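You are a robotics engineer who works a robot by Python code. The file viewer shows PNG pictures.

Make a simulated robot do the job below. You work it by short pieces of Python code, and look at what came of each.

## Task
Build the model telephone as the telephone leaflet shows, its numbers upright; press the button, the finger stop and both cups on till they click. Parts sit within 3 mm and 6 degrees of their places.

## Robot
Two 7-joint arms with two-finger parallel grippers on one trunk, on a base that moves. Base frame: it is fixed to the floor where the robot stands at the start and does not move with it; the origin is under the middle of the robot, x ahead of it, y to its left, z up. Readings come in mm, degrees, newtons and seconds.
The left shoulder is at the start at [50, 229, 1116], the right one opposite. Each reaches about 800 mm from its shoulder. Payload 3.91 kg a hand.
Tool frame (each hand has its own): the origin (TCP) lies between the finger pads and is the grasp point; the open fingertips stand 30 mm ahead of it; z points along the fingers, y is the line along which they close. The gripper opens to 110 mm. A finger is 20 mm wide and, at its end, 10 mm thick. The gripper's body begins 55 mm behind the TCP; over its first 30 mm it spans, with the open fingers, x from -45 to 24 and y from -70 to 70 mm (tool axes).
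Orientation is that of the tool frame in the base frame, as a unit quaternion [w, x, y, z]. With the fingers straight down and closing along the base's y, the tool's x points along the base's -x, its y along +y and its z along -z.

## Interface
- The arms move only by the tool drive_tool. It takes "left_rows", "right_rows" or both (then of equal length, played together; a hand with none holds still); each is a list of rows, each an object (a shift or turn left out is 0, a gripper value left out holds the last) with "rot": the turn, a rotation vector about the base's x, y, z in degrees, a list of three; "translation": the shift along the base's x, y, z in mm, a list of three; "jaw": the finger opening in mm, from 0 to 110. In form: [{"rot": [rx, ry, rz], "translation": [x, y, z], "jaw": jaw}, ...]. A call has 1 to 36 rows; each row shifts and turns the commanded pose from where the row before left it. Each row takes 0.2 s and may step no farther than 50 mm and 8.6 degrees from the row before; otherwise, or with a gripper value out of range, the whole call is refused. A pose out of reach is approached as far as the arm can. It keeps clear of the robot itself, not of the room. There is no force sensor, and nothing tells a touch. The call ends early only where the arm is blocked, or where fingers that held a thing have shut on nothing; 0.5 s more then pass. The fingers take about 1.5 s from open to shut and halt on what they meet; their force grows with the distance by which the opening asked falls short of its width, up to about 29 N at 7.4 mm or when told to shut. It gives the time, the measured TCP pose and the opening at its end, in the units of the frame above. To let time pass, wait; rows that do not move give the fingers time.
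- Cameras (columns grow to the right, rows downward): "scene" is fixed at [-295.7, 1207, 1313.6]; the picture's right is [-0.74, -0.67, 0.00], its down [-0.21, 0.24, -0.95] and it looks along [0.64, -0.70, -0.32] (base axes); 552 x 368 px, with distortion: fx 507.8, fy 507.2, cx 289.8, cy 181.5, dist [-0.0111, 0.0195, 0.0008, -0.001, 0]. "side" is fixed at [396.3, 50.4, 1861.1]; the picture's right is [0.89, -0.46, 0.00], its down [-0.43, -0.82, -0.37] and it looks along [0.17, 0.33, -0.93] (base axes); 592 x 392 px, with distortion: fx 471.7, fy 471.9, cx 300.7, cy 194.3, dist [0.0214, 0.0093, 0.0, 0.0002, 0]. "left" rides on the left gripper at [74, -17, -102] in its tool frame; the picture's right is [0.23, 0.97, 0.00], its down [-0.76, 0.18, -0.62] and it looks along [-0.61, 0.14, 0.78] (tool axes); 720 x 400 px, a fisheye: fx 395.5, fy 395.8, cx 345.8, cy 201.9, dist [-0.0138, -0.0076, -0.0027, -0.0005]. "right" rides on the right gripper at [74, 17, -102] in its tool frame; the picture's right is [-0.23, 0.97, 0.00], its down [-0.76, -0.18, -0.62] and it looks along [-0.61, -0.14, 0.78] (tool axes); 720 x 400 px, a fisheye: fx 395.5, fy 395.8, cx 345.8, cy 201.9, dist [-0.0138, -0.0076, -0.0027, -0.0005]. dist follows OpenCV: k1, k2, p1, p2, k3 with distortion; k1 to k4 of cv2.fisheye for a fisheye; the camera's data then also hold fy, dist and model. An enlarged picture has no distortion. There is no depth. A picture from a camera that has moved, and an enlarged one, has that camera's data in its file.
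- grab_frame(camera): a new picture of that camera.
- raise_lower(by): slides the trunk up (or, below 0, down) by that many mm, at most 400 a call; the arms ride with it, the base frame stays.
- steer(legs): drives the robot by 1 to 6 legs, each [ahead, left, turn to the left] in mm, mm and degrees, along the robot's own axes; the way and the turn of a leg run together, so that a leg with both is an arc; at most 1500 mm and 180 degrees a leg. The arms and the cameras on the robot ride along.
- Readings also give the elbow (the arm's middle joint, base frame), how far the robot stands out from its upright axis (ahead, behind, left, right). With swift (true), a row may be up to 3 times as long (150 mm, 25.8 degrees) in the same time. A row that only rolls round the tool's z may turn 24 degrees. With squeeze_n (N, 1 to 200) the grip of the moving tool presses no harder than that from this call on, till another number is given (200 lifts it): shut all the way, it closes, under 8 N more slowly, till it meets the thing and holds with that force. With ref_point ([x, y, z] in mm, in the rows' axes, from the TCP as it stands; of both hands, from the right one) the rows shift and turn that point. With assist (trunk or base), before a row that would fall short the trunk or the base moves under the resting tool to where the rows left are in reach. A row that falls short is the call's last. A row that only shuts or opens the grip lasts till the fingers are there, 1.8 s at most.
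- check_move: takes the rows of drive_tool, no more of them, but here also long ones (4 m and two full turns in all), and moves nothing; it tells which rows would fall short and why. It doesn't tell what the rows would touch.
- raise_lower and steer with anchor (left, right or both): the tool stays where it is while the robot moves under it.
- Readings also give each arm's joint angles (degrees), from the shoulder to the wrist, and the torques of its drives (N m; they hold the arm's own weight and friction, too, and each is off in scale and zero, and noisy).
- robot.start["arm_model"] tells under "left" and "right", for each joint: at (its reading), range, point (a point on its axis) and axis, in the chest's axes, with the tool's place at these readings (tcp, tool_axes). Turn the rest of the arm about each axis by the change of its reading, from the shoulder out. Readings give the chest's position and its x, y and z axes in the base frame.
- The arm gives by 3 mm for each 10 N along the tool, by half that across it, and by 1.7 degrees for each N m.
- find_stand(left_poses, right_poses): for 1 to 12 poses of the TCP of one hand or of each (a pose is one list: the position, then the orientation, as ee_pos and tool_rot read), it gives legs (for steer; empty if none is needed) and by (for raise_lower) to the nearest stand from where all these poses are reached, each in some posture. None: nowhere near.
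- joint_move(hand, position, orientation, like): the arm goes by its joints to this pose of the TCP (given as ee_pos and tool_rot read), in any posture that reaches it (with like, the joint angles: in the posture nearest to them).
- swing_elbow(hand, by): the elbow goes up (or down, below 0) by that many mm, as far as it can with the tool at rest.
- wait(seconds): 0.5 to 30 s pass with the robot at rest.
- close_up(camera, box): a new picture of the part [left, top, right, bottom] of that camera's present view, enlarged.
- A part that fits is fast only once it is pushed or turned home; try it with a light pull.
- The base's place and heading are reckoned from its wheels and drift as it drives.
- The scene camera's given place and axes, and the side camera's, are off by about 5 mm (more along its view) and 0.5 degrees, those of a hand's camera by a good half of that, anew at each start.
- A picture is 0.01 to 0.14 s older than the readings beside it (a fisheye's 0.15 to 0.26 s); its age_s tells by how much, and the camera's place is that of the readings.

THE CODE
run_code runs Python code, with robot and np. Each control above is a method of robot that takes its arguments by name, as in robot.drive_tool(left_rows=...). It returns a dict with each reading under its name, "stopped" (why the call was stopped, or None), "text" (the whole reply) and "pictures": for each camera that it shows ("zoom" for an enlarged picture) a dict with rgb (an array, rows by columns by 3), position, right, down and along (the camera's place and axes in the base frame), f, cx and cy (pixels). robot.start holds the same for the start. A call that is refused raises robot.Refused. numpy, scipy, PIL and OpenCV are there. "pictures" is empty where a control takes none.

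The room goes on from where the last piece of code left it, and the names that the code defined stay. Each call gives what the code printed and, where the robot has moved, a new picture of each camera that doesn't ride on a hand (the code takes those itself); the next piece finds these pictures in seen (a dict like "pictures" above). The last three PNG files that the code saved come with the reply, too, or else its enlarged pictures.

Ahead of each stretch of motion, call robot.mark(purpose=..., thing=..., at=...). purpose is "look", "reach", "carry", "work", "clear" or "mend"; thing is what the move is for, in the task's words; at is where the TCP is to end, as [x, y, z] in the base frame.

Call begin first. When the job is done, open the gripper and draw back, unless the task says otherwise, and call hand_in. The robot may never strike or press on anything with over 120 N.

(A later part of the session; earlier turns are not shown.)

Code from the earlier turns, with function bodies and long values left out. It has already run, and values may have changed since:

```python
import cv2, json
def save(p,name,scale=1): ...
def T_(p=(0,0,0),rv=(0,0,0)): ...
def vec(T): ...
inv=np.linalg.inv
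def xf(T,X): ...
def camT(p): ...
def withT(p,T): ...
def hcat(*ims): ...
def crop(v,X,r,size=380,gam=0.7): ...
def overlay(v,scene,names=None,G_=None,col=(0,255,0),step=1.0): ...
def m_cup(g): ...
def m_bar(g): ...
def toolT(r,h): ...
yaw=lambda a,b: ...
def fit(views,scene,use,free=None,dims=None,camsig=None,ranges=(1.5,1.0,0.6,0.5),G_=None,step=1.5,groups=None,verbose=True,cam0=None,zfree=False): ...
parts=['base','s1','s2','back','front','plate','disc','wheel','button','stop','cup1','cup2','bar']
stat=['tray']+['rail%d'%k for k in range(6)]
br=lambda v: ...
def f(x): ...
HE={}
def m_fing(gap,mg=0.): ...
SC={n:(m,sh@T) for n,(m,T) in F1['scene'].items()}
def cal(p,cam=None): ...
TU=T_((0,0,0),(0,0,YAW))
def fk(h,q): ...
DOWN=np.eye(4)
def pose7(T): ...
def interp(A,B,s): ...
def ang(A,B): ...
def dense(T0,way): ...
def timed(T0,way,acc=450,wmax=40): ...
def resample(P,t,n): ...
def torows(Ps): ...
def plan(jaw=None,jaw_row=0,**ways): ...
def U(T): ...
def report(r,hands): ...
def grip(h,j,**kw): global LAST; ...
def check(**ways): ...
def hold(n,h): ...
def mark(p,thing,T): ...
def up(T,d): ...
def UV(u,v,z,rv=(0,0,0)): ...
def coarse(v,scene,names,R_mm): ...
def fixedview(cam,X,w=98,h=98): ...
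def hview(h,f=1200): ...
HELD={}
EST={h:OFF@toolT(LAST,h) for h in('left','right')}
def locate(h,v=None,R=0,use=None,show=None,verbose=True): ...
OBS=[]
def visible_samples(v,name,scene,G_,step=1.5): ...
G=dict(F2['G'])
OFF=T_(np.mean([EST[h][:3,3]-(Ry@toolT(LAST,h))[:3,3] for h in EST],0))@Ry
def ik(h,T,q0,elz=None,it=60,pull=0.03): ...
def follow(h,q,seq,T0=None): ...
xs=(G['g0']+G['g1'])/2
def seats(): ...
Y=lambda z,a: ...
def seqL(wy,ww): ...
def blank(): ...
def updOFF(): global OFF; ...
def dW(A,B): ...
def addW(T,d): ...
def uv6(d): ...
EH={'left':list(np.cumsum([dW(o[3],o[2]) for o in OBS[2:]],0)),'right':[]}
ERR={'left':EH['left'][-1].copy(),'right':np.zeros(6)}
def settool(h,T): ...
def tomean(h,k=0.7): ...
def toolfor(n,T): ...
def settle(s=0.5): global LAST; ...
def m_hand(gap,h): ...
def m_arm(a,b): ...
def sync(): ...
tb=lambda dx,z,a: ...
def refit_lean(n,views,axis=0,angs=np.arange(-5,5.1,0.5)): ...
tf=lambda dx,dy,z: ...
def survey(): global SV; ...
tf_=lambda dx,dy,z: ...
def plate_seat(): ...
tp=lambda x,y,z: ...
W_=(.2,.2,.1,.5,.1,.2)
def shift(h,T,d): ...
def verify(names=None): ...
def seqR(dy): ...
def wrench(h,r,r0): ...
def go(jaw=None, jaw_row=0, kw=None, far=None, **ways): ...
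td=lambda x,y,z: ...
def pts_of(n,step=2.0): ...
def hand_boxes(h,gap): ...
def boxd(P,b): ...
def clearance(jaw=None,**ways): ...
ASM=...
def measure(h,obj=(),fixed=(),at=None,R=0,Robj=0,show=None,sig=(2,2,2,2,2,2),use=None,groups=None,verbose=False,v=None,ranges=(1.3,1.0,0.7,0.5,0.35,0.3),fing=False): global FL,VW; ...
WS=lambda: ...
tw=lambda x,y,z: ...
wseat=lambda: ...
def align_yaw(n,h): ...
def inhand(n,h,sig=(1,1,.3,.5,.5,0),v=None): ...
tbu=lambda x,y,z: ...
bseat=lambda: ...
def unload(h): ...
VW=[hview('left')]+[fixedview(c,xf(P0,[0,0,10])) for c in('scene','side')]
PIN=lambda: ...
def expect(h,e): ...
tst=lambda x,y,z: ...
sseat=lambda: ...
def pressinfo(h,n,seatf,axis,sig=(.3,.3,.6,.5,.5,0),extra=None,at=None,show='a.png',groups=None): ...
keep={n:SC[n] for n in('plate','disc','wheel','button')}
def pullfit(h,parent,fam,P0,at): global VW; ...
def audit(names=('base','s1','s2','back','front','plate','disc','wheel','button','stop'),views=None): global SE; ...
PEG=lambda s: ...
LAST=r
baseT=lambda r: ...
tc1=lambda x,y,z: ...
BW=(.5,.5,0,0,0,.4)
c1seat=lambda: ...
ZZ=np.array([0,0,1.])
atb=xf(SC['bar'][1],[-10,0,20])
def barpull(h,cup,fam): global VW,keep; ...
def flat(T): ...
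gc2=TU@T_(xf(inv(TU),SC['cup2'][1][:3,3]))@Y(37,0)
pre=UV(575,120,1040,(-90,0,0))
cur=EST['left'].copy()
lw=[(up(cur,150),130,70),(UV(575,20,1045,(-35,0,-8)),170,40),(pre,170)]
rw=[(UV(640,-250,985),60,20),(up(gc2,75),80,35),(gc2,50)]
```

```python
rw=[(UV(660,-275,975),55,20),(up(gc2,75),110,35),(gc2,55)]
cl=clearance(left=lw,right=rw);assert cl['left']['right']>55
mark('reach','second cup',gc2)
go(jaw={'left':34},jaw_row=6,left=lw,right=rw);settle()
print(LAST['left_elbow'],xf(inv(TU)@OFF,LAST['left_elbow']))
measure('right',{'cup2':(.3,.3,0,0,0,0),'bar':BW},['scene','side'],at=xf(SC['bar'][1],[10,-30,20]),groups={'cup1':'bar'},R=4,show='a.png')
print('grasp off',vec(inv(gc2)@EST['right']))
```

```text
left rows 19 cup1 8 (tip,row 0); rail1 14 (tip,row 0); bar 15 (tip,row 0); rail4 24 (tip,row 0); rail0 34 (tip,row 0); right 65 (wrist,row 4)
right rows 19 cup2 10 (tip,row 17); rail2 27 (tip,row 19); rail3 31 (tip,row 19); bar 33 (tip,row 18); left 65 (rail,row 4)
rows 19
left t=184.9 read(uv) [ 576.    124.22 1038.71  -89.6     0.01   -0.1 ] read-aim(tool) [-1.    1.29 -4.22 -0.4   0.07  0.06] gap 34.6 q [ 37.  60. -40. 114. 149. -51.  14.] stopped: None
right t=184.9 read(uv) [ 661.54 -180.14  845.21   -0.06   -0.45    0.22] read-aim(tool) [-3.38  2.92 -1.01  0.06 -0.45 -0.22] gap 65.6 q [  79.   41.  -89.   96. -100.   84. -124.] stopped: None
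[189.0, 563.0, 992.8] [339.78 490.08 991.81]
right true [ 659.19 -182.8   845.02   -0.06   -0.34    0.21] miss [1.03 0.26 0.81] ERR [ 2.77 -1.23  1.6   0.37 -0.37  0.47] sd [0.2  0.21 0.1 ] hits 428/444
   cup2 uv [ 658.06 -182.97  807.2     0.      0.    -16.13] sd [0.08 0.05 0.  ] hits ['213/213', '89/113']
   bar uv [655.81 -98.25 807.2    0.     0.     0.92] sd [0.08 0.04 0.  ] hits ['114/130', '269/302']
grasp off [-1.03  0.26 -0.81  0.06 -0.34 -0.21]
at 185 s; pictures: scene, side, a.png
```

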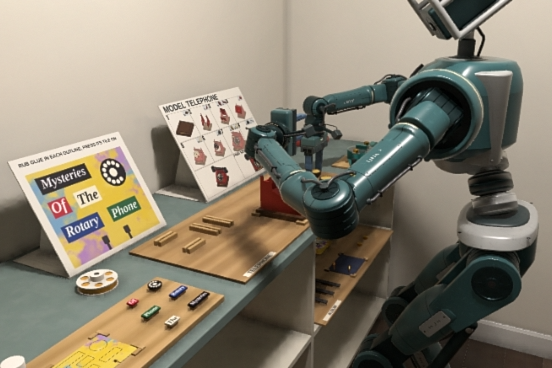

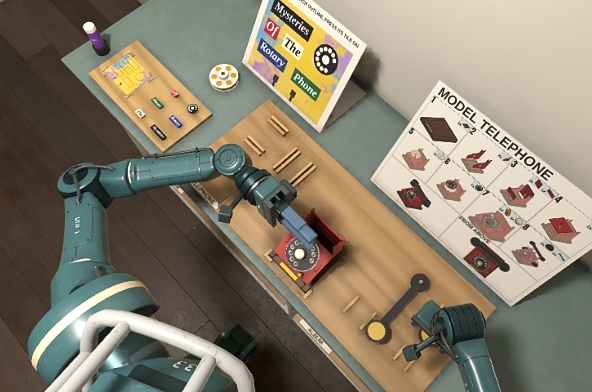

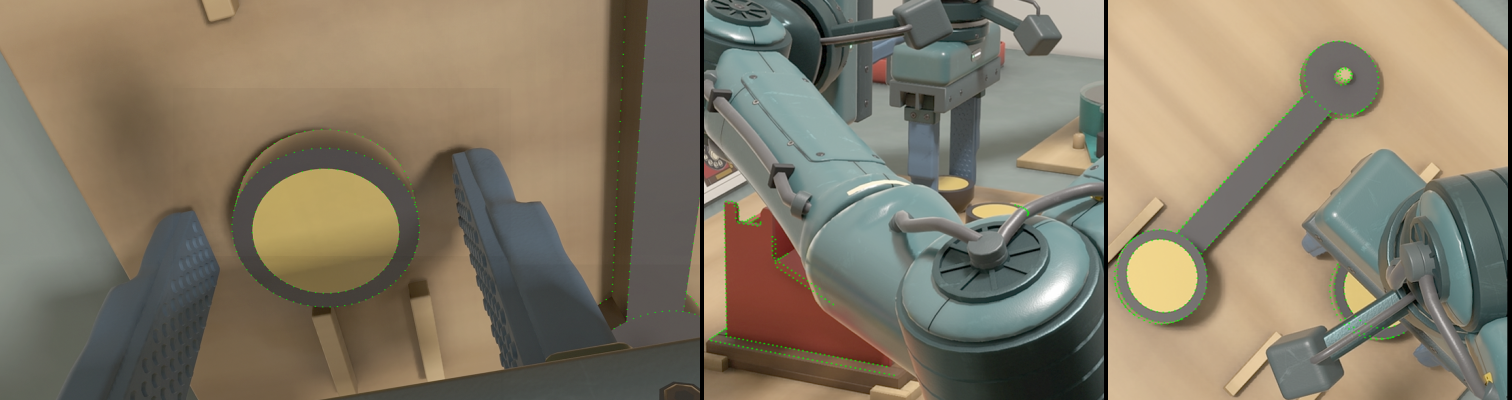

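```python
go(jaw={'right':0},right=[(EST['right']@T_((0.8,-0.2,0.8)),10)]);settle()
align_yaw('cup2','right');hold('cup2','right')
v=inhand('cup2','right',sig=(1,1,.7,.5,.5,0))
assert 42<LAST['right_finger_gap']<47
tc2=lambda x,y,z:toolfor('cup2',PEG(1)@T_((x,y,z)))
mark('carry','second cup',tc2(0,0,0));cur=EST['right'].copy()
way=[(up(cur,55),80,25),(tc2(0,0,44),130,17),(tc2(0,0,13),50)]
cl=clearance(right=way);assert cl['right']['left']>50
go(right=way);settle()
atb=xf(SC['bar'][1],[10,0,20])
measure('right',{'cup2':(.3,.3,.3,.3,.5,0),'bar':BW},['scene','side'],at=atb,groups={'cup1':'bar'},R=4,show='a.png')
c2seat=lambda:vec(inv(PEG(1))@SC['cup2'][1])
print('to seat',c2seat())
```

```text
rows 1
right t=186.4 read(uv) [ 659.29 -180.02  843.91   -0.06   -0.45    0.22] read-aim(tool) [-0.9   2.99  0.3  -0.   -0.12 -0.01] gap 44.4 q [  78.   41.  -89.   96. -100.   84. -124.] stopped: None
 v0 right cup2:230/238/0.04
in hand [  0.11   0.08 -36.71   0.37   0.3   -0.  ] [0.12 0.07 0.13 0.2  0.18 0.  ]
right rows 11 bar 13 (cup2,row 11); rail3 14 (cup2,row 0); rail2 17 (cup2,row 0); rail5 30 (cup2,row 0); rail4 32 (cup2,row 0); left 148 (cam,row 10)
rows 11
right t=189.5 read(uv) [732.04 -92.79 867.81  -0.03  -0.23   0.91] read-aim(tool) [-1.61  4.07  1.08 -0.34  0.08  0.01] gap 44.4 q [  83.   20.  -89.   71.  -96.   87. -129.] stopped: None
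right true [729.79 -96.23 868.21  -0.06  -0.11   0.79] miss [-0.69  0.65 -0.7 ] ERR [ 2.08 -0.58  0.9   0.68 -0.17  0.34] sd [0.2  0.26 0.16] hits 204/234
   cup2 uv [730.05 -96.18 831.46   0.34   0.11   0.91] sd [0.12 0.08 0.16] hits ['206/213', '93/130']
     in hand [  0.19   0.09 -36.75   0.4    0.22   0.12]
   bar uv [655.78 -98.24 807.2    0.     0.     0.91] sd [0.07 0.04 0.  ] hits ['88/101', '119/147']
to seat [-0.7   0.88 12.25  0.34  0.11 -0.  ]
at 190 s; pictures: scene, side, a.png
```

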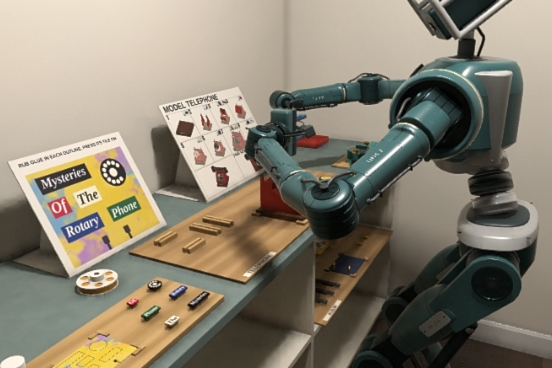

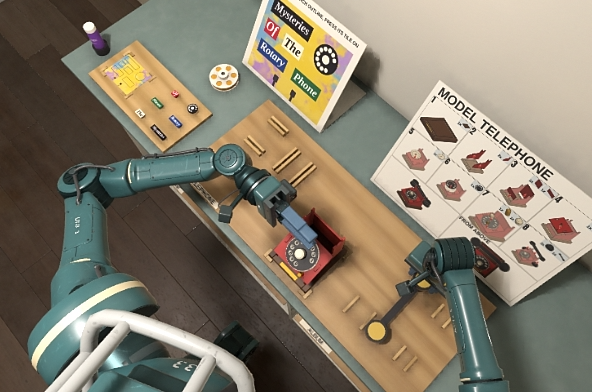

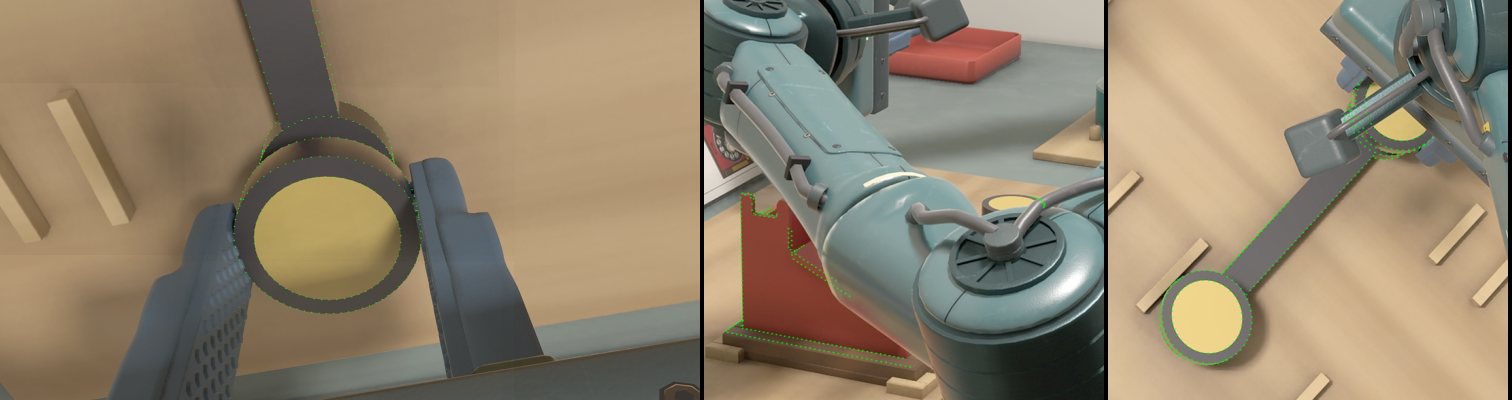

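```python
mark('work','second cup',tc2(0,0,0))
free_r=LAST;err_free=ERR['right'].copy()
go(right=[(tc2(-0.1,0.15,10.3),8,1),(tc2(-0.1,0.15,-1.0),12)]);settle()
pressinfo('right','cup2',c2seat,ZZ,extra={'bar':BW},at=atb,show=None,groups={'cup1':'bar'})
if c2seat()[2]<0.8:
    go(right=[(up(EST['right'],-6),9)]);settle()
    settool('right',up(EST['right'],5.5))
    pressinfo('right','cup2',c2seat,ZZ,extra={'bar':BW},at=atb,groups={'cup1':'bar'},show=None)
```

```text
rows 6
right t=191.7 read(uv) [733.28 -93.56 855.71  -0.39  -0.29   0.8 ] read-aim(tool) [-2.99  3.13 -0.77 -0.01 -0.07 -0.01] gap 44.4 q [  82.   20.  -89.   70.  -97.   86. -130.] stopped: None
right true [730.9  -97.15 856.01  -0.44  -0.21   0.73] miss [ 0.56 -0.42  1.06] ERR [ 2.64 -1.    1.96  0.64 -0.16  0.28] sd [0.19 0.24 0.15] hits 190/211
   cup2 uv [731.27 -97.37 819.19  -0.09  -0.05   0.92] sd [0.13 0.09 0.16] hits ['205/213', '95/128']
     in hand [  0.24   0.06 -36.83   0.36   0.16   0.19]
   bar uv [656.15 -98.44 807.2    0.     0.     0.82] sd [0.08 0.04 0.  ] hits ['69/78', '111/129']
to seat [ 0.13 -0.   -0.02 -0.09 -0.05  0.1 ] give along axis 1.06 force [-0.9  -0.78  3.06]
rows 4
right t=193.2 read(uv) [733.21 -93.44 855.61  -0.4   -0.41   0.8 ] read-aim(tool) [-2.37  3.64 -5.62 -0.04 -0.19 -0.07] gap 44.4 q [  82.   20.  -89.   70.  -97.   85. -130.] stopped: None
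right true [731.04 -96.97 855.84  -0.53  -0.33   0.72] miss [0.14 0.18 0.33] ERR [ 2.78 -0.82  7.78  0.56 -0.28  0.27] sd [0.19 0.25 0.15] hits 190/211
   cup2 uv [731.48 -97.24 819.03  -0.14  -0.14   0.99] sd [0.13 0.09 0.16] hits ['206/213', '98/130']
     in hand [  0.22   0.06 -36.81   0.39   0.19   0.28]
   bar uv [656.29 -98.36 807.2    0.     0.     0.84] sd [0.08 0.04 0.  ] hits ['69/78', '110/131']
to seat [ 0.2   0.01 -0.17 -0.14 -0.14  0.15] give along axis 6.88 force [-2.11 -2.51 15.19]
at 194 s; pictures: scene, side, z.png
```

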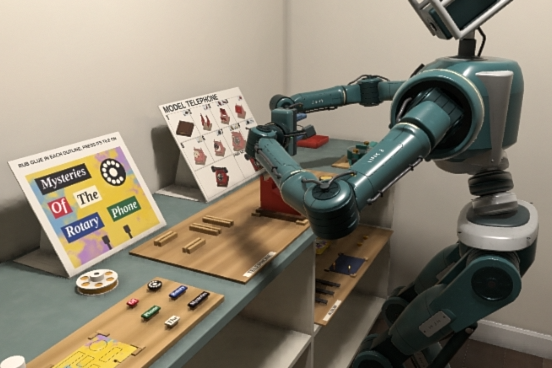

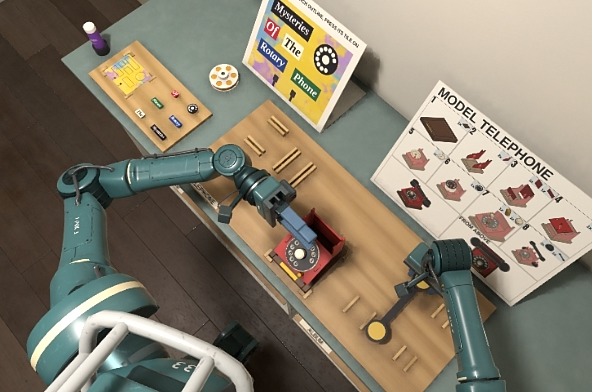

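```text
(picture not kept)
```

```python
v_pressed=VW[0];s_pressed=VW[2];Hbar=inv(EST['right'])@SC['bar'][1];Hc1=inv(EST['right'])@SC['cup1'][1]
lv0=hview('left')
E0=EST['right'].copy();B0=SC['bar'][1].copy();unload('right')
tgt=EST['right'].copy();tgt[:3,3]=E0[:3,3]+[0,0,3.5]
go(right=[(tgt,12)]);settle()
VW=[hview('right')]+[fixedview(c,atb) for c in('scene','side')];lv1=hview('left')
sc=dict(SC);sc['bar']=(m_bar,EST['right']@Hbar);sc['cup1']=(m_cup,EST['right']@Hc1)
print('bar rides with the hand:');F=fit(VW[:1],sc,['bar','cup2'],{'bar':(.3,.3,.5,.3,1,.3),'cup2':(.3,.3,.3,.3,1,0)},ranges=(1,.6,.4))
print('cup on bar',vec(inv(F['scene']['bar'][1]@T_((75,0,12)))@F['scene']['cup2'][1]),F['x'])
print('bar stays on the tray:');F_=fit(VW[:1],SC,['bar'],ranges=(.6,))
ana=lambda a,b:np.dstack([cv2.cvtColor(br(a)['rgb'],cv2.COLOR_RGB2GRAY)]+[cv2.cvtColor(br(b)['rgb'],cv2.COLOR_RGB2GRAY)]*2)
c0,c1=[crop(x,xf(B0,[0,0,15]),110,560,1) for x in(lv0,lv1)]
save(hcat(cv2.resize(ana(v_pressed,VW[0])[:800,500:1500],None,fx=.7,fy=.7,interpolation=cv2.INTER_AREA),ana(c0,c1)),'a.png')
```

```text
rows 5
right t=195.1 read(uv) [734.03 -94.92 859.41  -0.52  -0.39   0.8 ] read-aim(tool) [-3.02  2.01 -0.08  0.12 -0.17 -0.01] gap 44.4 q [  82.   20.  -89.   70.  -97.   86. -130.] stopped: None
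bar rides with the hand:
 v0 right bar:67/79/0.04 cup2:205/213/0.03
cup on bar [ 0.27 -0.05 -0.39 -0.11 -0.01  0.14] {('p', 'bar'): array([-0.08,  0.06,  0.15, -0.02, -0.07,  0.01]), ('p', 'cup2'): array([-0.02,  0.02,  0.03,  0.01,  0.05,  0.  ])}
bar stays on the tray:
 v0 right bar:34/89/0.24
at 196 s; pictures: scene, side, a.png
```

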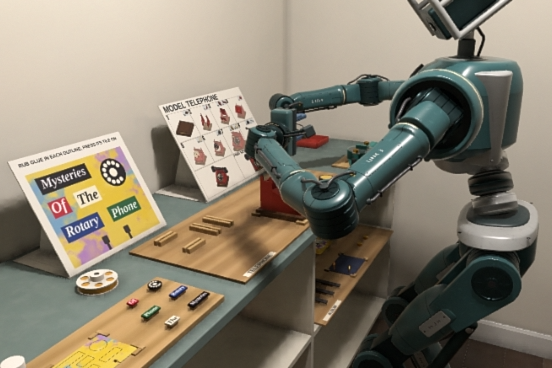

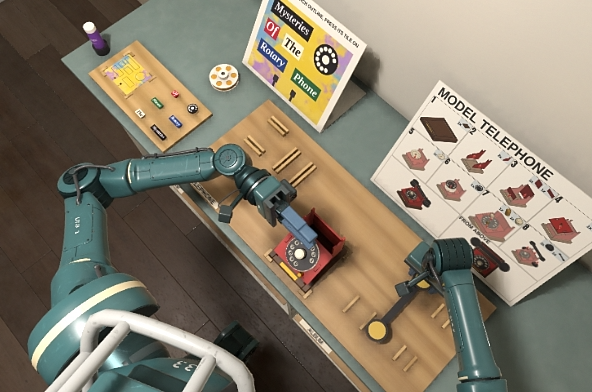

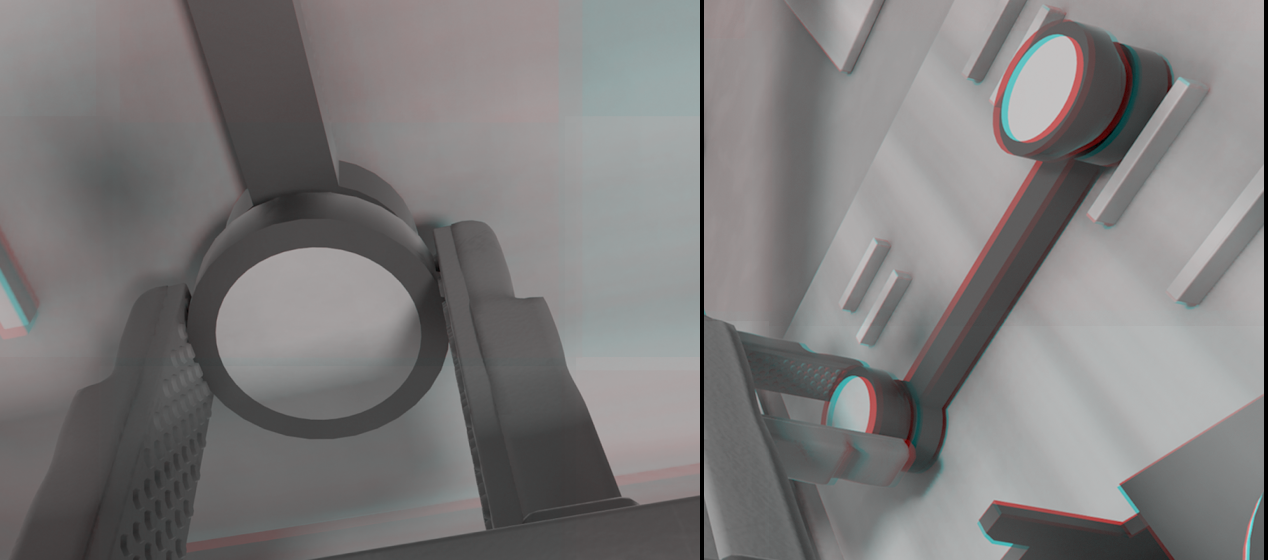

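```python
SC['cup2']=F['scene']['cup2'];hold('cup2','right')
Tb_=SC['cup2'][1]@T_((0,0,0),(0,0,-0.14))@T_((-75,0,-12));SC['bar']=(m_bar,Tb_);SC['cup1']=(m_cup,PEG(-1));SC['cup2']=(m_cup,PEG(1))
HG={'cup1':'bar','cup2':'bar'}
for n in('bar','cup1','cup2'):hold(n,'right')
EH['left'].append(0);OBS.append(0);measure('left',v=[lv1],R=5,verbose=True)
BH=TU@T_((577,10,1040),(90,0,0))
hr=toolfor('bar',BH);GL_=T_((0,0,0),(180,0,0))@Y(19,0);print(U(hr),U(BH@GL_))
cur=EST['right'].copy()
way=[(up(cur,14),35),(up(cur,75),80,40),(hr,110)]
cl=clearance(right=way)
c=check(right=way+[(hr,),(hr@T_((0,0,-80)),)],left=[(EST['left'],)]*3+[(BH@GL_,)]*2)
```

```text
v0 left s2:88/93/0.01 back:5/7/0.04 plate:39/39/0.10 disc:16/16/0.02 wheel:17/17/0.14 tray:4/37/0.96 rail0:63/63/0.03 rail1:68/68/0.08 rail2:54/54/0.10 rail3:54/54/0.08 rail4:22/23/0.14 rail5:50/54/0.08
left true [ 575.5   119.67 1039.39  -89.61    0.17    0.03] miss [ 0.5  -0.33 -0.61] ERR [-0.67 -0.51 -1.51  0.38  0.27  0.28] sd [0.22 0.16 0.21] hits 480/525
[ 651.64  -38.78 1040.18   89.6    -0.08   -0.3 ] [ 577.   29. 1040.  -90.   -0.    0.]
right rows 18 rail1 3 (bar,row 1); rail2 35 (tip,row 0); left 113 (tip,row 18)
every row is in reach
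at 196 s; pictures: scene, side, z.png
```

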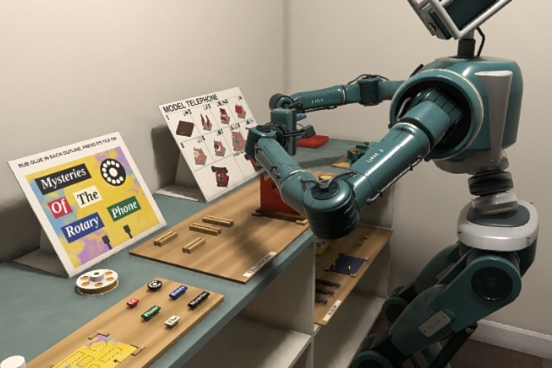

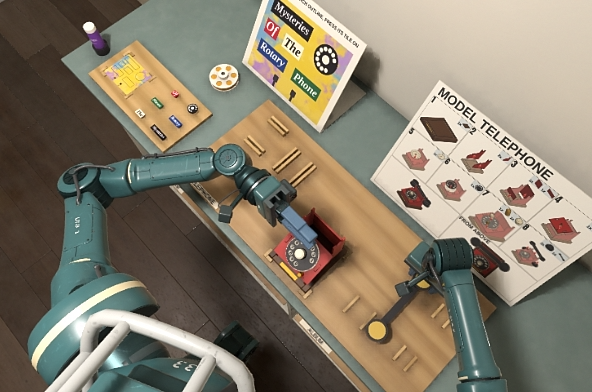

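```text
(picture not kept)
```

```python
mark('carry','handset',hr)
go(right=way);settle()
print(xf(inv(TU)@OFF,LAST['right_elbow']))
def handset_fit(show='a.png',R=4):
    global VW
    VW=[hview('left'),hview('right')]+[fixedview(c,SC['bar'][1][:3,3],130,110) for c in('scene','side')]
    for i,h in enumerate(('left','right')):
        Tr=EST[h].copy();Tr[:3,:3]=(OFF@toolT(LAST,h))[:3,:3];settool(h,Tr);VW[i]=withT(VW[i],EST[h]@HE[h])
    fam=['bar','cup1','cup2'];h0=HELD['bar'][0]
    for k in(3,0,3):
        d=coarse(VW[k],SC,fam,R)
        if k==0 and h0=='left':continue
        settool(h0,T_(d)@EST[h0])
    for i,h in enumerate(('left','right')):VW[i]=withT(VW[i],EST[h]@HE[h])
    F=fit(VW,SC,parts+stat,{'bar':(2,2,2,1,1,1)},camsig=[(2,2,2,.12,.12,.12)]*2+[None,None],groups=HG,ranges=(2,1.5,1,.7,.5,.35,.3))
    VW=F['views']
    for i,h in enumerate(('left','right')):settool(h,camT(VW[i])@inv(HE[h]));print(h,U(EST[h]),F['sd']['c',i][:3],'ERR',uv6(ERR[h]))
    for n in fam:SC[n]=F['scene'][n]
    for n in fam:hold(n,h0)
    print('bar',vec(inv(TU)@SC['bar'][1]),F['sd']['p','bar'],'in hand',vec(DOWN@HELD['bar'][1]))
    save(hcat(cv2.resize(overlay(br(VW[0]),SC,fam,step=2)[:800,300:1700],None,fx=.5,fy=.5,interpolation=cv2.INTER_AREA),cv2.resize(overlay(br(VW[3]),SC,fam,step=3),None,fx=.6,fy=.6,interpolation=cv2.INTER_AREA)),show)
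print('before',vec(DOWN@HELD['bar'][1]));handset_fit()
```

```text
rows 18
right t=200.0 read(uv) [ 654.21  -36.25 1040.31   89.13    0.04   -0.28] read-aim(tool) [-2.55  0.16  2.54  0.47  0.09  0.07] gap 44.4 q [  48.   38.  -45.   99.  -48.   50. -154.] stopped: None
[ 433.6  -410.97  956.31]
before [-74.85  -0.02 -48.47   0.4    0.24   0.14]
 v0 left s2:92/97/0.01 back:8/9/0.07 plate:41/41/0.09 disc:17/17/0.03 wheel:18/18/0.17 cup2:29/52/0.12 bar:173/196/0.04 tray:10/45/1.03 rail0:64/64/0.03 rail1:62/68/0.05 rail2:54/54/0.11 rail3:53/54/0.07 rail4:54/54/0.11 rail5:50/54/0.10
 v1 right base:11/12/0.11 s1:96/113/0.02 s2:138/140/0.05 back:79/85/0.06 plate:96/102/0.03 disc:44/47/0.10 wheel:117/123/0.05 cup2:207/213/0.03 bar:67/77/0.06 tray:43/43/0.04
 v2 scene cup1:74/115/0.08 cup2:38/53/0.15 bar:221/249/0.07
 v3 side base:207/254/0.07 s1:28/29/0.05 s2:183/198/0.06 back:60/70/0.14 plate:156/210/0.10 disc:86/103/0.10 wheel:207/341/0.06 button:104/105/0.02 stop:51/69/0.10 cup1:175/270/0.16 cup2:129/180/0.15 bar:304/317/0.09 tray:1/7/0.44 rail0:68/68/0.07 rail1:62/62/0.11
left [ 575.25  119.73 1039.44  -89.57    0.15    0.06] [0.07 0.1  0.07] ERR [-0.92 -0.45 -1.46  0.42  0.28  0.31]
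right [ 652.88  -38.23 1040.36   89.1     0.08   -0.33] [0.07 0.06 0.08] ERR [ 3.31 -0.03  1.08  0.18 -0.04  0.42]
bar [ 578.08   10.41 1039.78   89.28    0.19    0.03] [0.03 0.03 0.02 0.06 0.01 0.02] in hand [-74.93  -0.16 -48.44   0.18   0.3    0.17]
at 201 s; pictures: scene, side, a.png
```

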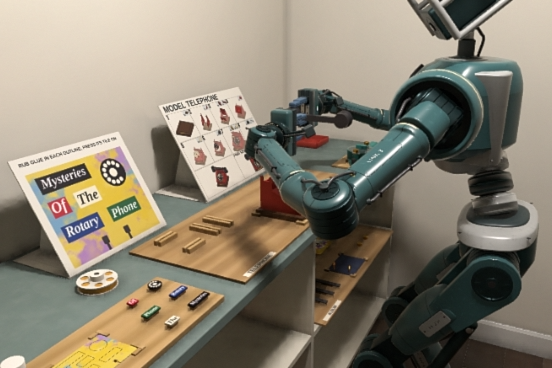

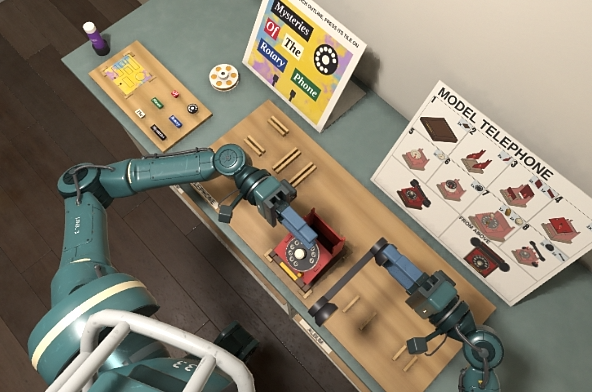

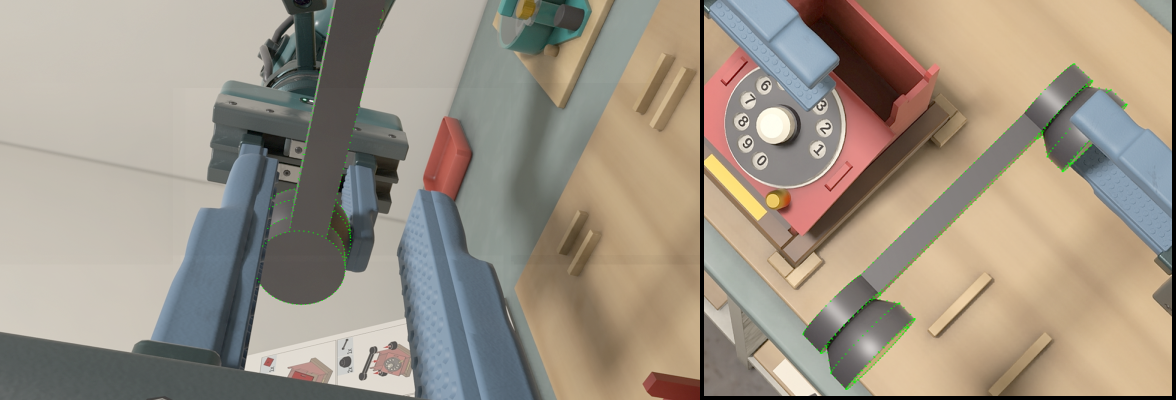

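```python
GL_=T_((0,0,0),(180,0,0))@Y(17.5,0);gh=SC['bar'][1]@GL_
way=[(gh@T_((0,0,-25)),90,5),(gh,50)]
cl=clearance(left=way);assert cl['left']['right']>30
mark('reach','handset',gh)
go(left=way);settle()
handset_fit(R=2)
print('grasp off',vec(inv(SC['bar'][1]@GL_)@EST['left']))
```

```text
left rows 7 right 55 (tip,row 7)
rows 7
left t=202.3 read(uv) [ 580.34   30.49 1040.11  -90.66    0.12   -0.23] read-aim(tool) [-2.31 -0.59 -2.57 -0.06  0.36  0.17] gap 34.6 q [ 43.  46. -47. 115. 134. -40.  26.] stopped: None
 v0 left cup2:31/47/0.06 bar:121/121/0.02 tray:4/42/0.18 rail2:54/54/0.09 rail3:54/54/0.05 rail4:54/54/0.08 rail5:47/54/0.08
 v1 right base:11/12/0.09 s1:103/113/0.02 s2:136/140/0.06 back:66/85/0.19 plate:101/102/0.05 disc:45/47/0.12 wheel:115/127/0.04 cup2:205/213/0.03 bar:67/77/0.05 tray:42/43/0.03
 v2 scene cup1:73/115/0.07 bar:171/194/0.08 tray:1/4/0.65
 v3 side base:141/161/0.05 s1:13/17/0.08 s2:136/148/0.05 back:27/28/0.19 plate:96/129/0.08 disc:61/72/0.10 wheel:136/205/0.10 button:57/61/0.06 stop:52/69/0.12 cup1:168/262/0.16 cup2:126/179/0.13 bar:284/301/0.07 tray:1/7/0.48 rail0:68/68/0.13 rail1:58/58/0.18
left [ 578.79   28.03 1039.89  -90.69    0.23    0.02] [0.12 0.16 0.3 ] ERR [-0.17 -0.32 -1.13  0.45  0.34  0.03]
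right [ 652.49  -37.29 1040.16   89.09    0.09   -0.34] [0.08 0.06 0.09] ERR [ 2.92  0.92  0.89  0.17 -0.03  0.42]
bar [ 577.67   11.3  1039.61   89.29    0.21    0.04] [0.03 0.04 0.02 0.06 0.01 0.03] in hand [-74.95  -0.15 -48.38   0.2    0.32   0.17]
grasp off [-1.17 -0.49  0.77 -0.01  0.29 -0.05]
at 203 s; pictures: scene, side, a.png
```

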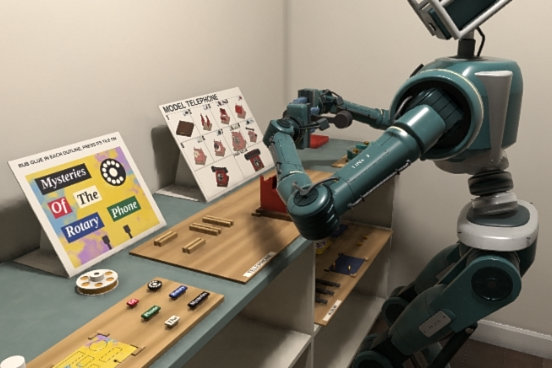

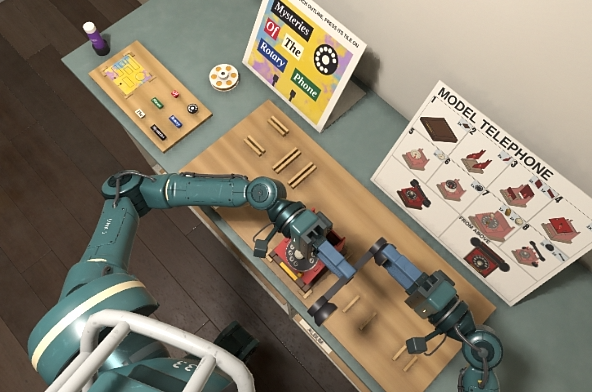

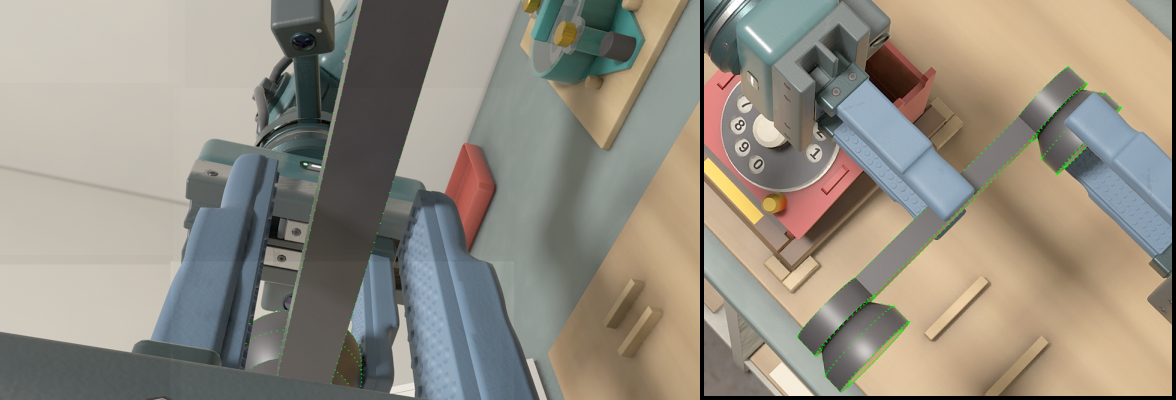

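```python
grip('left',0);settle()
assert 13<LAST['left_finger_gap']<16.8
for n in('bar','cup1','cup2'):hold(n,'left')
rest_r=TU@T_((-70,-120,0))@inv(TU)@EST['right']
mark('clear','handset',rest_r)
grip('right',70)
handset_fit(R=1.5)
def cradle():
    a,b=[xf(SC[n][1],[-57.5+G['nc'],0,G['nz']+5]) for n in('s1','s2')];m=(a+b)/2
    m=m+TU[:3,1]*0.5*((SC['base'][1][:3,3]-m)@TU[:3,1])
    return T_((m[0],m[1],m[2]-5+12),(0,0,yaw(a,b)))@T_((0,0,0),(180,0,0))
CR=cradle();print(vec(inv(TU)@CR@T_((0,0,0),(180,0,0))))
th_=lambda z:up(toolfor('bar',CR),z)
cur=EST['left'].copy()
lw=[(cur@T_((0,0,-25)),45,12),(th_(95),100,35),(th_(17),55)];rw=[(EST['right']@T_((0,0,-60)),70,20),(rest_r,70)]
cl=clearance(left=lw,right=rw);c=check(left=lw+[(th_(0),)],right=rw+[(rest_r,)]*2)
```

```text
left t=203.6 read(uv) [ 580.2    30.74 1039.91  -90.66    0.12   -0.23] read-aim(tool) [-1.4  -0.06 -2.71 -0.03  0.08  0.23] gap 14.9 q [ 43.  46. -47. 115. 134. -40.  26.] stopped: None
right t=204.9 read(uv) [ 653.74  -34.24 1039.41   89.4    -0.37   -0.12] read-aim(tool) [-1.25 -0.7   3.06 -0.32 -0.16 -0.44] gap 70.3 q [  48.   38.  -45.   99.  -48.   50. -155.] stopped: None
 v0 left cup2:21/29/0.04 bar:74/76/0.02 tray:4/42/0.10 rail1:3/3/0.05 rail2:54/54/0.08 rail3:54/54/0.05 rail4:54/54/0.08 rail5:44/54/0.08
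 v1 right base:9/10/0.08 s1:104/113/0.02 s2:134/140/0.06 back:62/85/0.19 plate:98/101/0.05 disc:45/47/0.14 wheel:108/118/0.05 cup2:213/214/0.03 bar:68/78/0.07 tray:42/42/0.03
 v2 scene cup1:77/115/0.06 bar:157/183/0.08 tray:1/4/0.64
 v3 side base:151/168/0.05 s1:14/19/0.07 s2:134/150/0.05 back:26/27/0.20 plate:100/136/0.10 disc:62/75/0.11 wheel:139/216/0.06 button:59/71/0.03 stop:55/69/0.11 cup1:173/262/0.16 cup2:106/156/0.16 bar:281/301/0.08 tray:1/7/0.53 rail0:68/68/0.06 rail1:58/58/0.10
left [ 578.55   28.45 1039.86  -90.65    0.18    0.  ] [0.13 0.23 0.32] ERR [-0.41  0.09 -1.15  0.49  0.29  0.06]
right [ 652.51  -37.51 1039.05   89.38   -0.21   -0.06] [0.08 0.06 0.09] ERR [ 2.94  0.7  -0.22  0.46 -0.4   0.41]
bar [ 577.77   11.32 1040.11   89.31    0.27   -0.05] [0.03 0.04 0.02 0.06 0.01 0.03] in hand [ -0.75  -0.05 -17.13 179.96   0.14   0.4 ]
[641.13 121.95 913.13  -0.     0.   -89.67]
left rows 23 s2 5 (cup2,row 23); s1 5 (cup1,row 23); right 11 (cup2,row 1); back 13 (cup2,row 23); plate 19 (cup1,row 23); wheel 34 (tip,row 23)
right rows 23 left 57 (tip,row 0)
every row is in reach
at 205 s; pictures: scene, side, a.png
```

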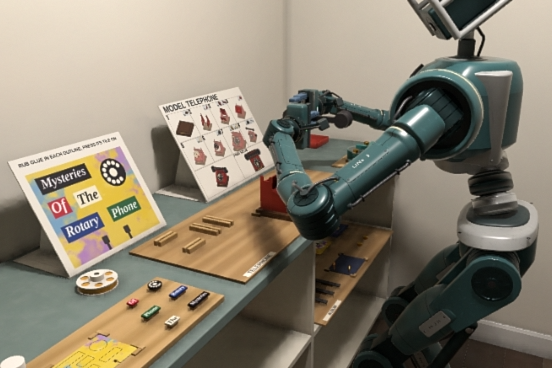

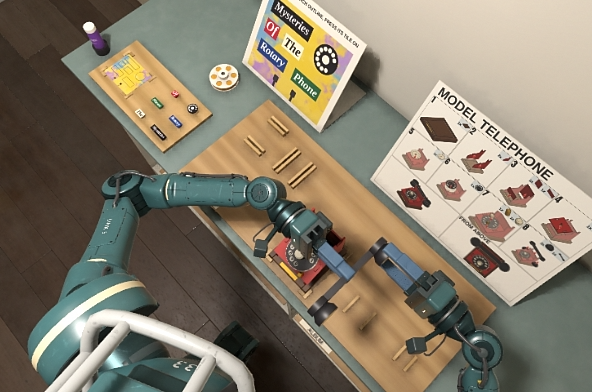

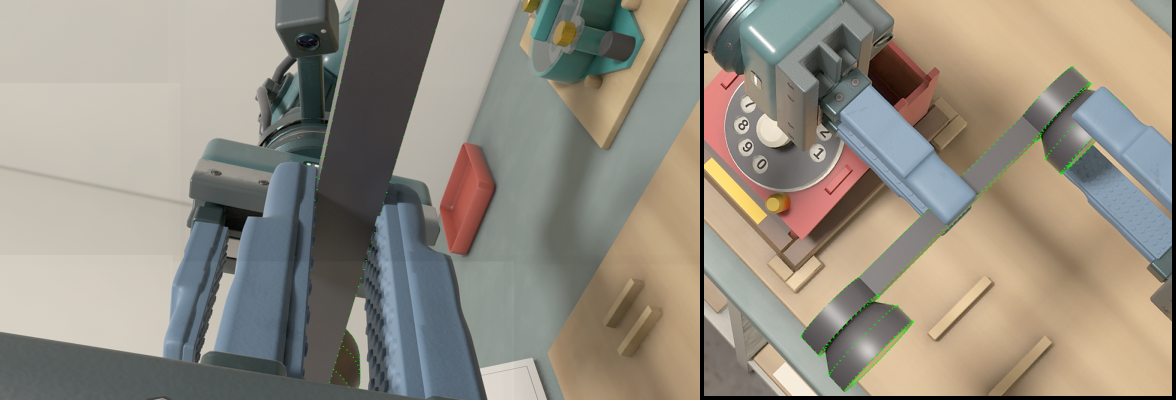

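```python
mark('carry','handset',th_(0))
go(left=lw,right=rw);settle()
measure('left',{'bar':(.5,.5,.5,.5,.5,.3),'s1':W_,'s2':W_},['scene','side'],at=CR[:3,3]-[15,5,15],groups=HG,R=4,show='a.png')
CR=cradle();hseat=lambda:uv6(dW(CR,SC['bar'][1]))
print('to seat (u,v,z)',hseat())
```

```text
rows 23
left t=210.0 read(uv) [642.84 123.68 947.21  -0.18   0.54 -89.58] read-aim(tool) [ 2.54  1.68  0.06  0.5  -0.02 -0.19] gap 14.9 q [ 89.  33. -85.  98.  90. -95. -25.] stopped: None
right t=210.0 read(uv) [ 584.02 -154.8  1041.91   89.14   -0.08   -0.53] read-aim(tool) [-1.52  1.8   2.46 -0.05 -0.23  0.01] gap 70.3 q [  26.   57.  -22.  112.  -37.   60. -159.] stopped: None
left true [641.1  120.94 946.87  -0.24   0.36 -89.56] miss [-0.07 -0.19 -0.39] ERR [-0.48 -0.09 -1.55  0.31  0.7   0.26] sd [0.07 0.08 0.07] hits 786/853
   bar uv [ 640.95  121.58  929.68  127.56 -126.6    -0.18] sd [0.04 0.03 0.04] hits ['71/75', '265/304', '224/243']
     in hand [  -0.62   -0.03  -17.19 -179.9     0.01   -0.3 ]
   s1 uv [600.33 167.05 813.21   0.06   0.04   0.3 ] sd [0.07 0.13 0.07] hits ['22/22', '122/134', '49/55']
   s2 uv [600.91  76.69 813.18  -0.05  -0.02  -0.11] sd [0.08 0.15 0.06] hits ['41/43', '101/112', '100/109']
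to seat (u,v,z) [-0.23 -0.38 16.56 -0.12  0.28  0.12]
at 210 s; pictures: scene, side, a.png
```

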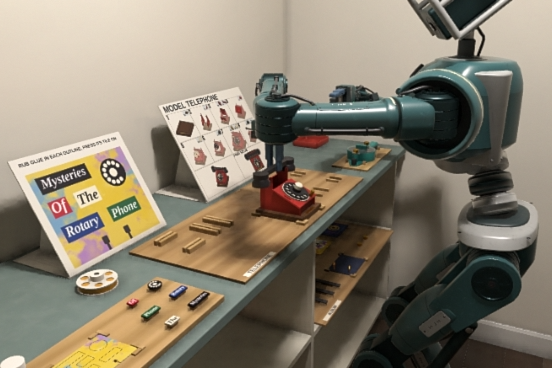

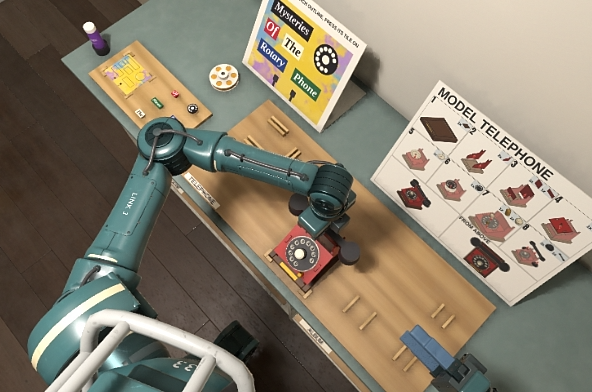

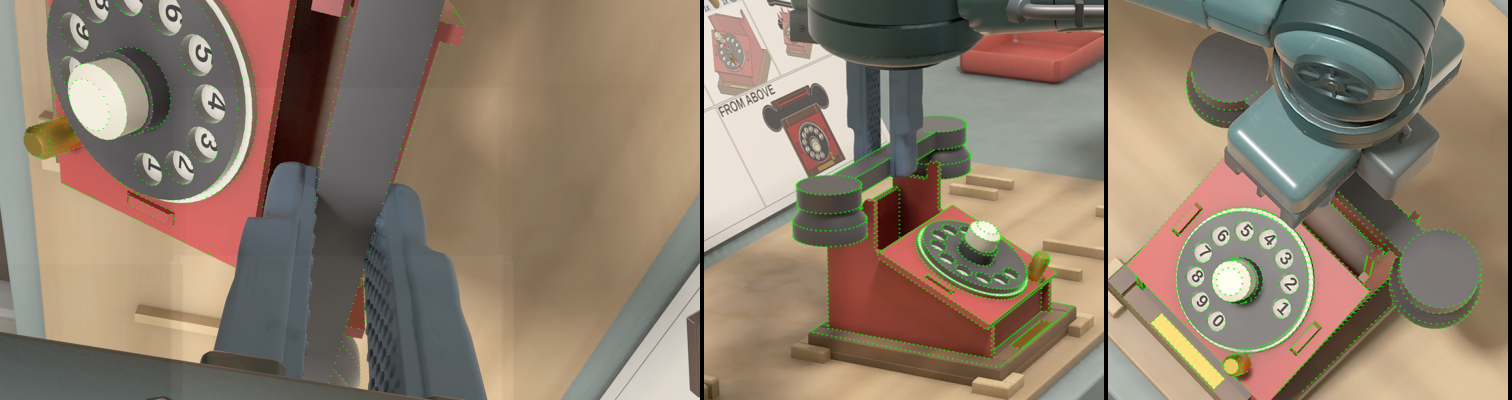

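```python
go(left=[(th_(13),15,1),(th_(-0.9),18)]);settle()
measure('left',{'bar':(.5,.5,.5,.5,.5,.3),'s1':ASM['s1'],'s2':ASM['s2']},['scene','side'],at=CR[:3,3]-[15,5,15],groups=HG,R=3,show='a.png')
CR=cradle();print('to seat (u,v,z)',hseat())
```

```text
rows 6
left t=211.9 read(uv) [642.17 124.6  929.71   0.31   0.34 -90.15] read-aim(tool) [ 3.31  0.95 -0.29 -0.08  0.22  0.46] gap 14.9 q [ 87.  34. -86.  99.  88. -94. -25.] stopped: None
left true [640.94 121.48 930.41   0.26   0.1  -89.98] miss [-0.29  0.19  1.  ] ERR [-0.78  0.1  -0.55  0.35  0.5  -0.04] sd [0.07 0.07 0.06] hits 849/922
   bar uv [ 641.    122.05  913.18 -127.08  127.21   -0.15] sd [0.04 0.03 0.04] hits ['74/76', '265/290', '215/233']
     in hand [  -0.5     0.02  -17.23 -179.9     0.11   -0.25]
   s1 uv [600.44 167.12 813.21   0.11  -0.01   0.27] sd [0.07 0.14 0.07] hits ['47/47', '128/139', '46/53']
   s2 uv [600.85  76.77 813.15   0.12  -0.01  -0.12] sd [0.09 0.19 0.06] hits ['48/51', '85/92', '109/120']
to seat (u,v,z) [-0.17  0.14  0.06  0.07 -0.2  -0.32]
at 212 s; pictures: scene, side, a.png
```

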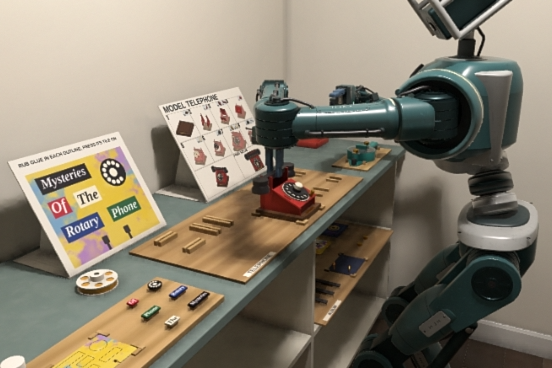

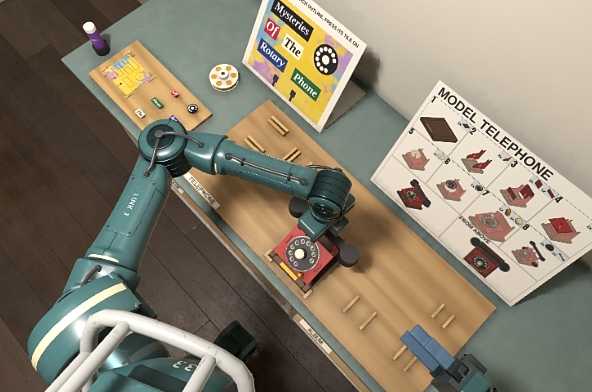

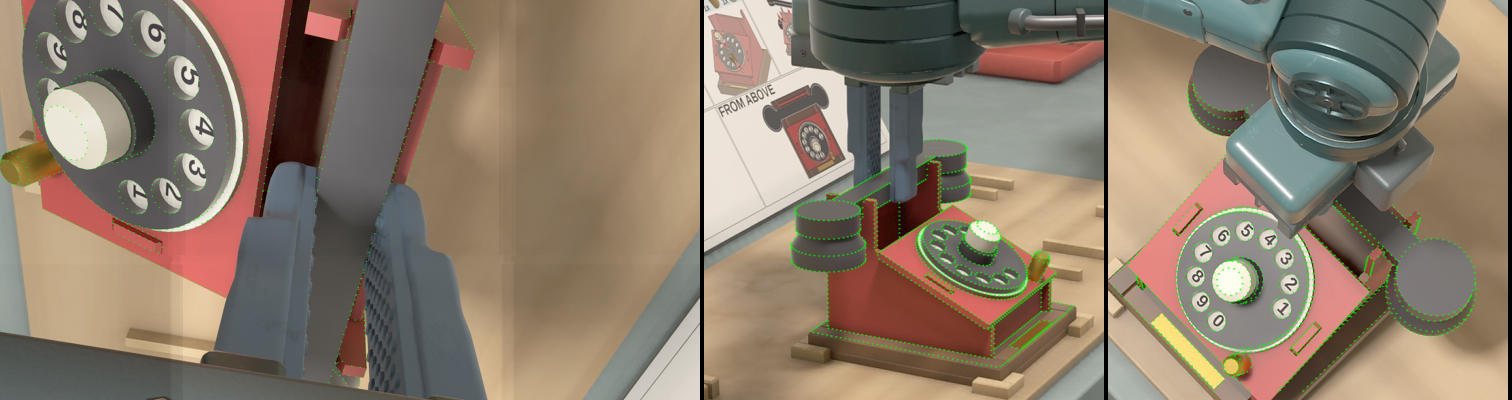

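```python
rest_l=UV(570,290,1110,(0,0,-90));mark('clear','handset',rest_l)
for n in('bar','cup1','cup2'):HELD.pop(n)
grip('left',40)
cur=EST['left'].copy();way=[(up(cur,75),90,35),(rest_l,170)]
cl=clearance(left=way)
go(jaw={'left':100},jaw_row=4,left=way);settle(1.5)
measure('left',R=4)
survey();allv=SV+[VW[0]]
audit(names=tuple(parts),views=allv)
BS_=SC['base'][1]@T_((xs-57.5+G['nc'],0,6+G['nz']+12),(0,0,-90))@T_((0,0,0),(180,0,0))
print('handset',uv6(dW(BS_,SC['bar'][1])))
for n,s in(('cup1',-1),('cup2',1)):print(n,'on bar',vec(inv(PEG(s))@SC[n][1]))
print('button on post',bseat(),'stop on pin',sseat())
ctr=xf(SC['base'][1],[5,0,50])
save(hcat(*[crop(v,ctr,112,540,0.8)['rgb'] for v in allv]),'a.png')
```

```text
left t=213.2 read(uv) [642.11 124.4  929.71   0.31   0.34 -89.99] read-aim(tool) [2.92 1.17 0.71 0.13 0.19 0.01] gap 39.7 q [ 87.  34. -86.  99.  88. -94. -25.] stopped: None
left rows 12 back 12 (tip,row 0); bar 12 (tip,row 0); wheel 18 (tip,row 0); disc 20 (tip,row 0); plate 22 (tip,row 0); s2 33 (tip,row 0); s1 34 (tip,row 1); button 34 (tip,row 0); right 201 (wrist,row 0)
rows 12
left t=216.0 read(uv) [ 569.35  295.17 1108.81   -0.11    0.14  -89.99] read-aim(tool) [ 5.17 -0.65  1.19  0.16  0.02 -0.01] gap 99.4 q [ 114.   61.  -85.  107.  110. -111.  -41.] stopped: None
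left true [ 569.37  291.09 1109.38   -0.15    0.09  -90.04] miss [-0.63  1.09 -0.62] ERR [-1.4   1.19 -1.16  0.31  0.65 -0.08] sd [0.17 0.16 0.11] hits 1710/2027
 v0 scene base:216/254/0.05 s1:128/138/0.08 s2:98/105/0.07 back:13/16/0.06 front:10/11/0.03 plate:238/245/0.08 disc:99/104/0.08 wheel:288/382/0.11 button:92/97/0.04 stop:40/58/0.13 cup1:73/119/0.04 cup2:29/56/0.12 bar:320/361/0.05
 v1 side base:221/245/0.07 s1:129/139/0.06 s2:133/147/0.06 back:40/40/0.10 plate:202/285/0.09 disc:126/143/0.09 wheel:256/429/0.07 button:104/105/0.03 stop:51/69/0.11 cup1:60/84/0.10 cup2:64/111/0.08 bar:350/380/0.07
 v2 left base:151/210/0.14 s1:106/117/0.07 s2:98/112/0.08 back:34/36/0.04 plate:243/268/0.04 disc:103/114/0.06 wheel:362/418/0.11 button:90/104/0.07 stop:42/58/0.12 cup1:67/110/0.06 cup2:34/52/0.06 bar:273/307/0.07
s1      [-0.22  0.05 -0.01  0.09 -0.01  0.22]
s2      [ 0.18 -0.29 -0.06  0.09 -0.04 -0.14]
back    [ 0.14 -0.17  0.13  0.05 -0.1  -0.26]
front   [ 0.13 -0.13  0.23  0.11  0.27  0.06]
plate   [-0.4  -0.37  0.08  0.09 -0.02  0.18]
disc    [-0.86 -0.74  0.18  0.01  0.02  0.16]
wheel   [-0.94  0.54  0.05  0.08 -0.13  0.17]
button  [ 0.37 -0.51  0.16 -0.13 -0.07  0.28]
stop    [-0.62 -0.36  0.08  0.02  0.25  0.28]
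bar     [   0.08   -0.19    0.01   -0.02   -0.   -179.95]
handset [-0.19  0.08 -0.01  0.01 -0.   -0.05]
cup1 on bar [-0.08  0.04  0.03  0.16  0.44  0.01]
cup2 on bar [ 0.07 -0.02  0.16  0.12 -0.67  0.01]
button on post [-0.03 -0.04  0.08 -0.19  0.13  0.1 ] stop on pin [-0.05 -0.13  0.05 -0.2   0.24  0.1 ]
at 218 s; pictures: scene, side, z.png, a.png
```

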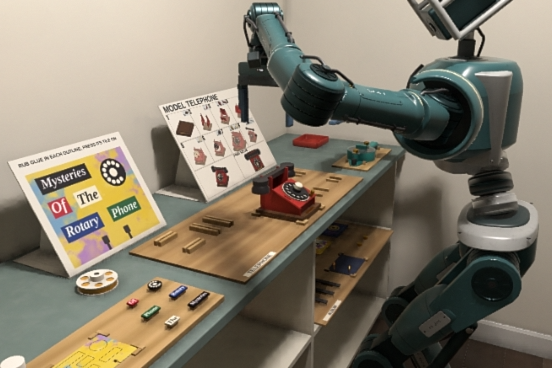

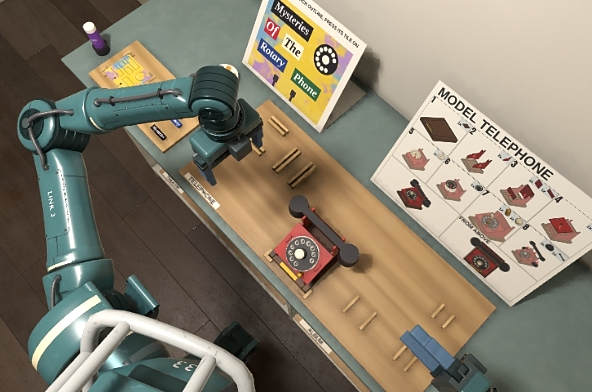

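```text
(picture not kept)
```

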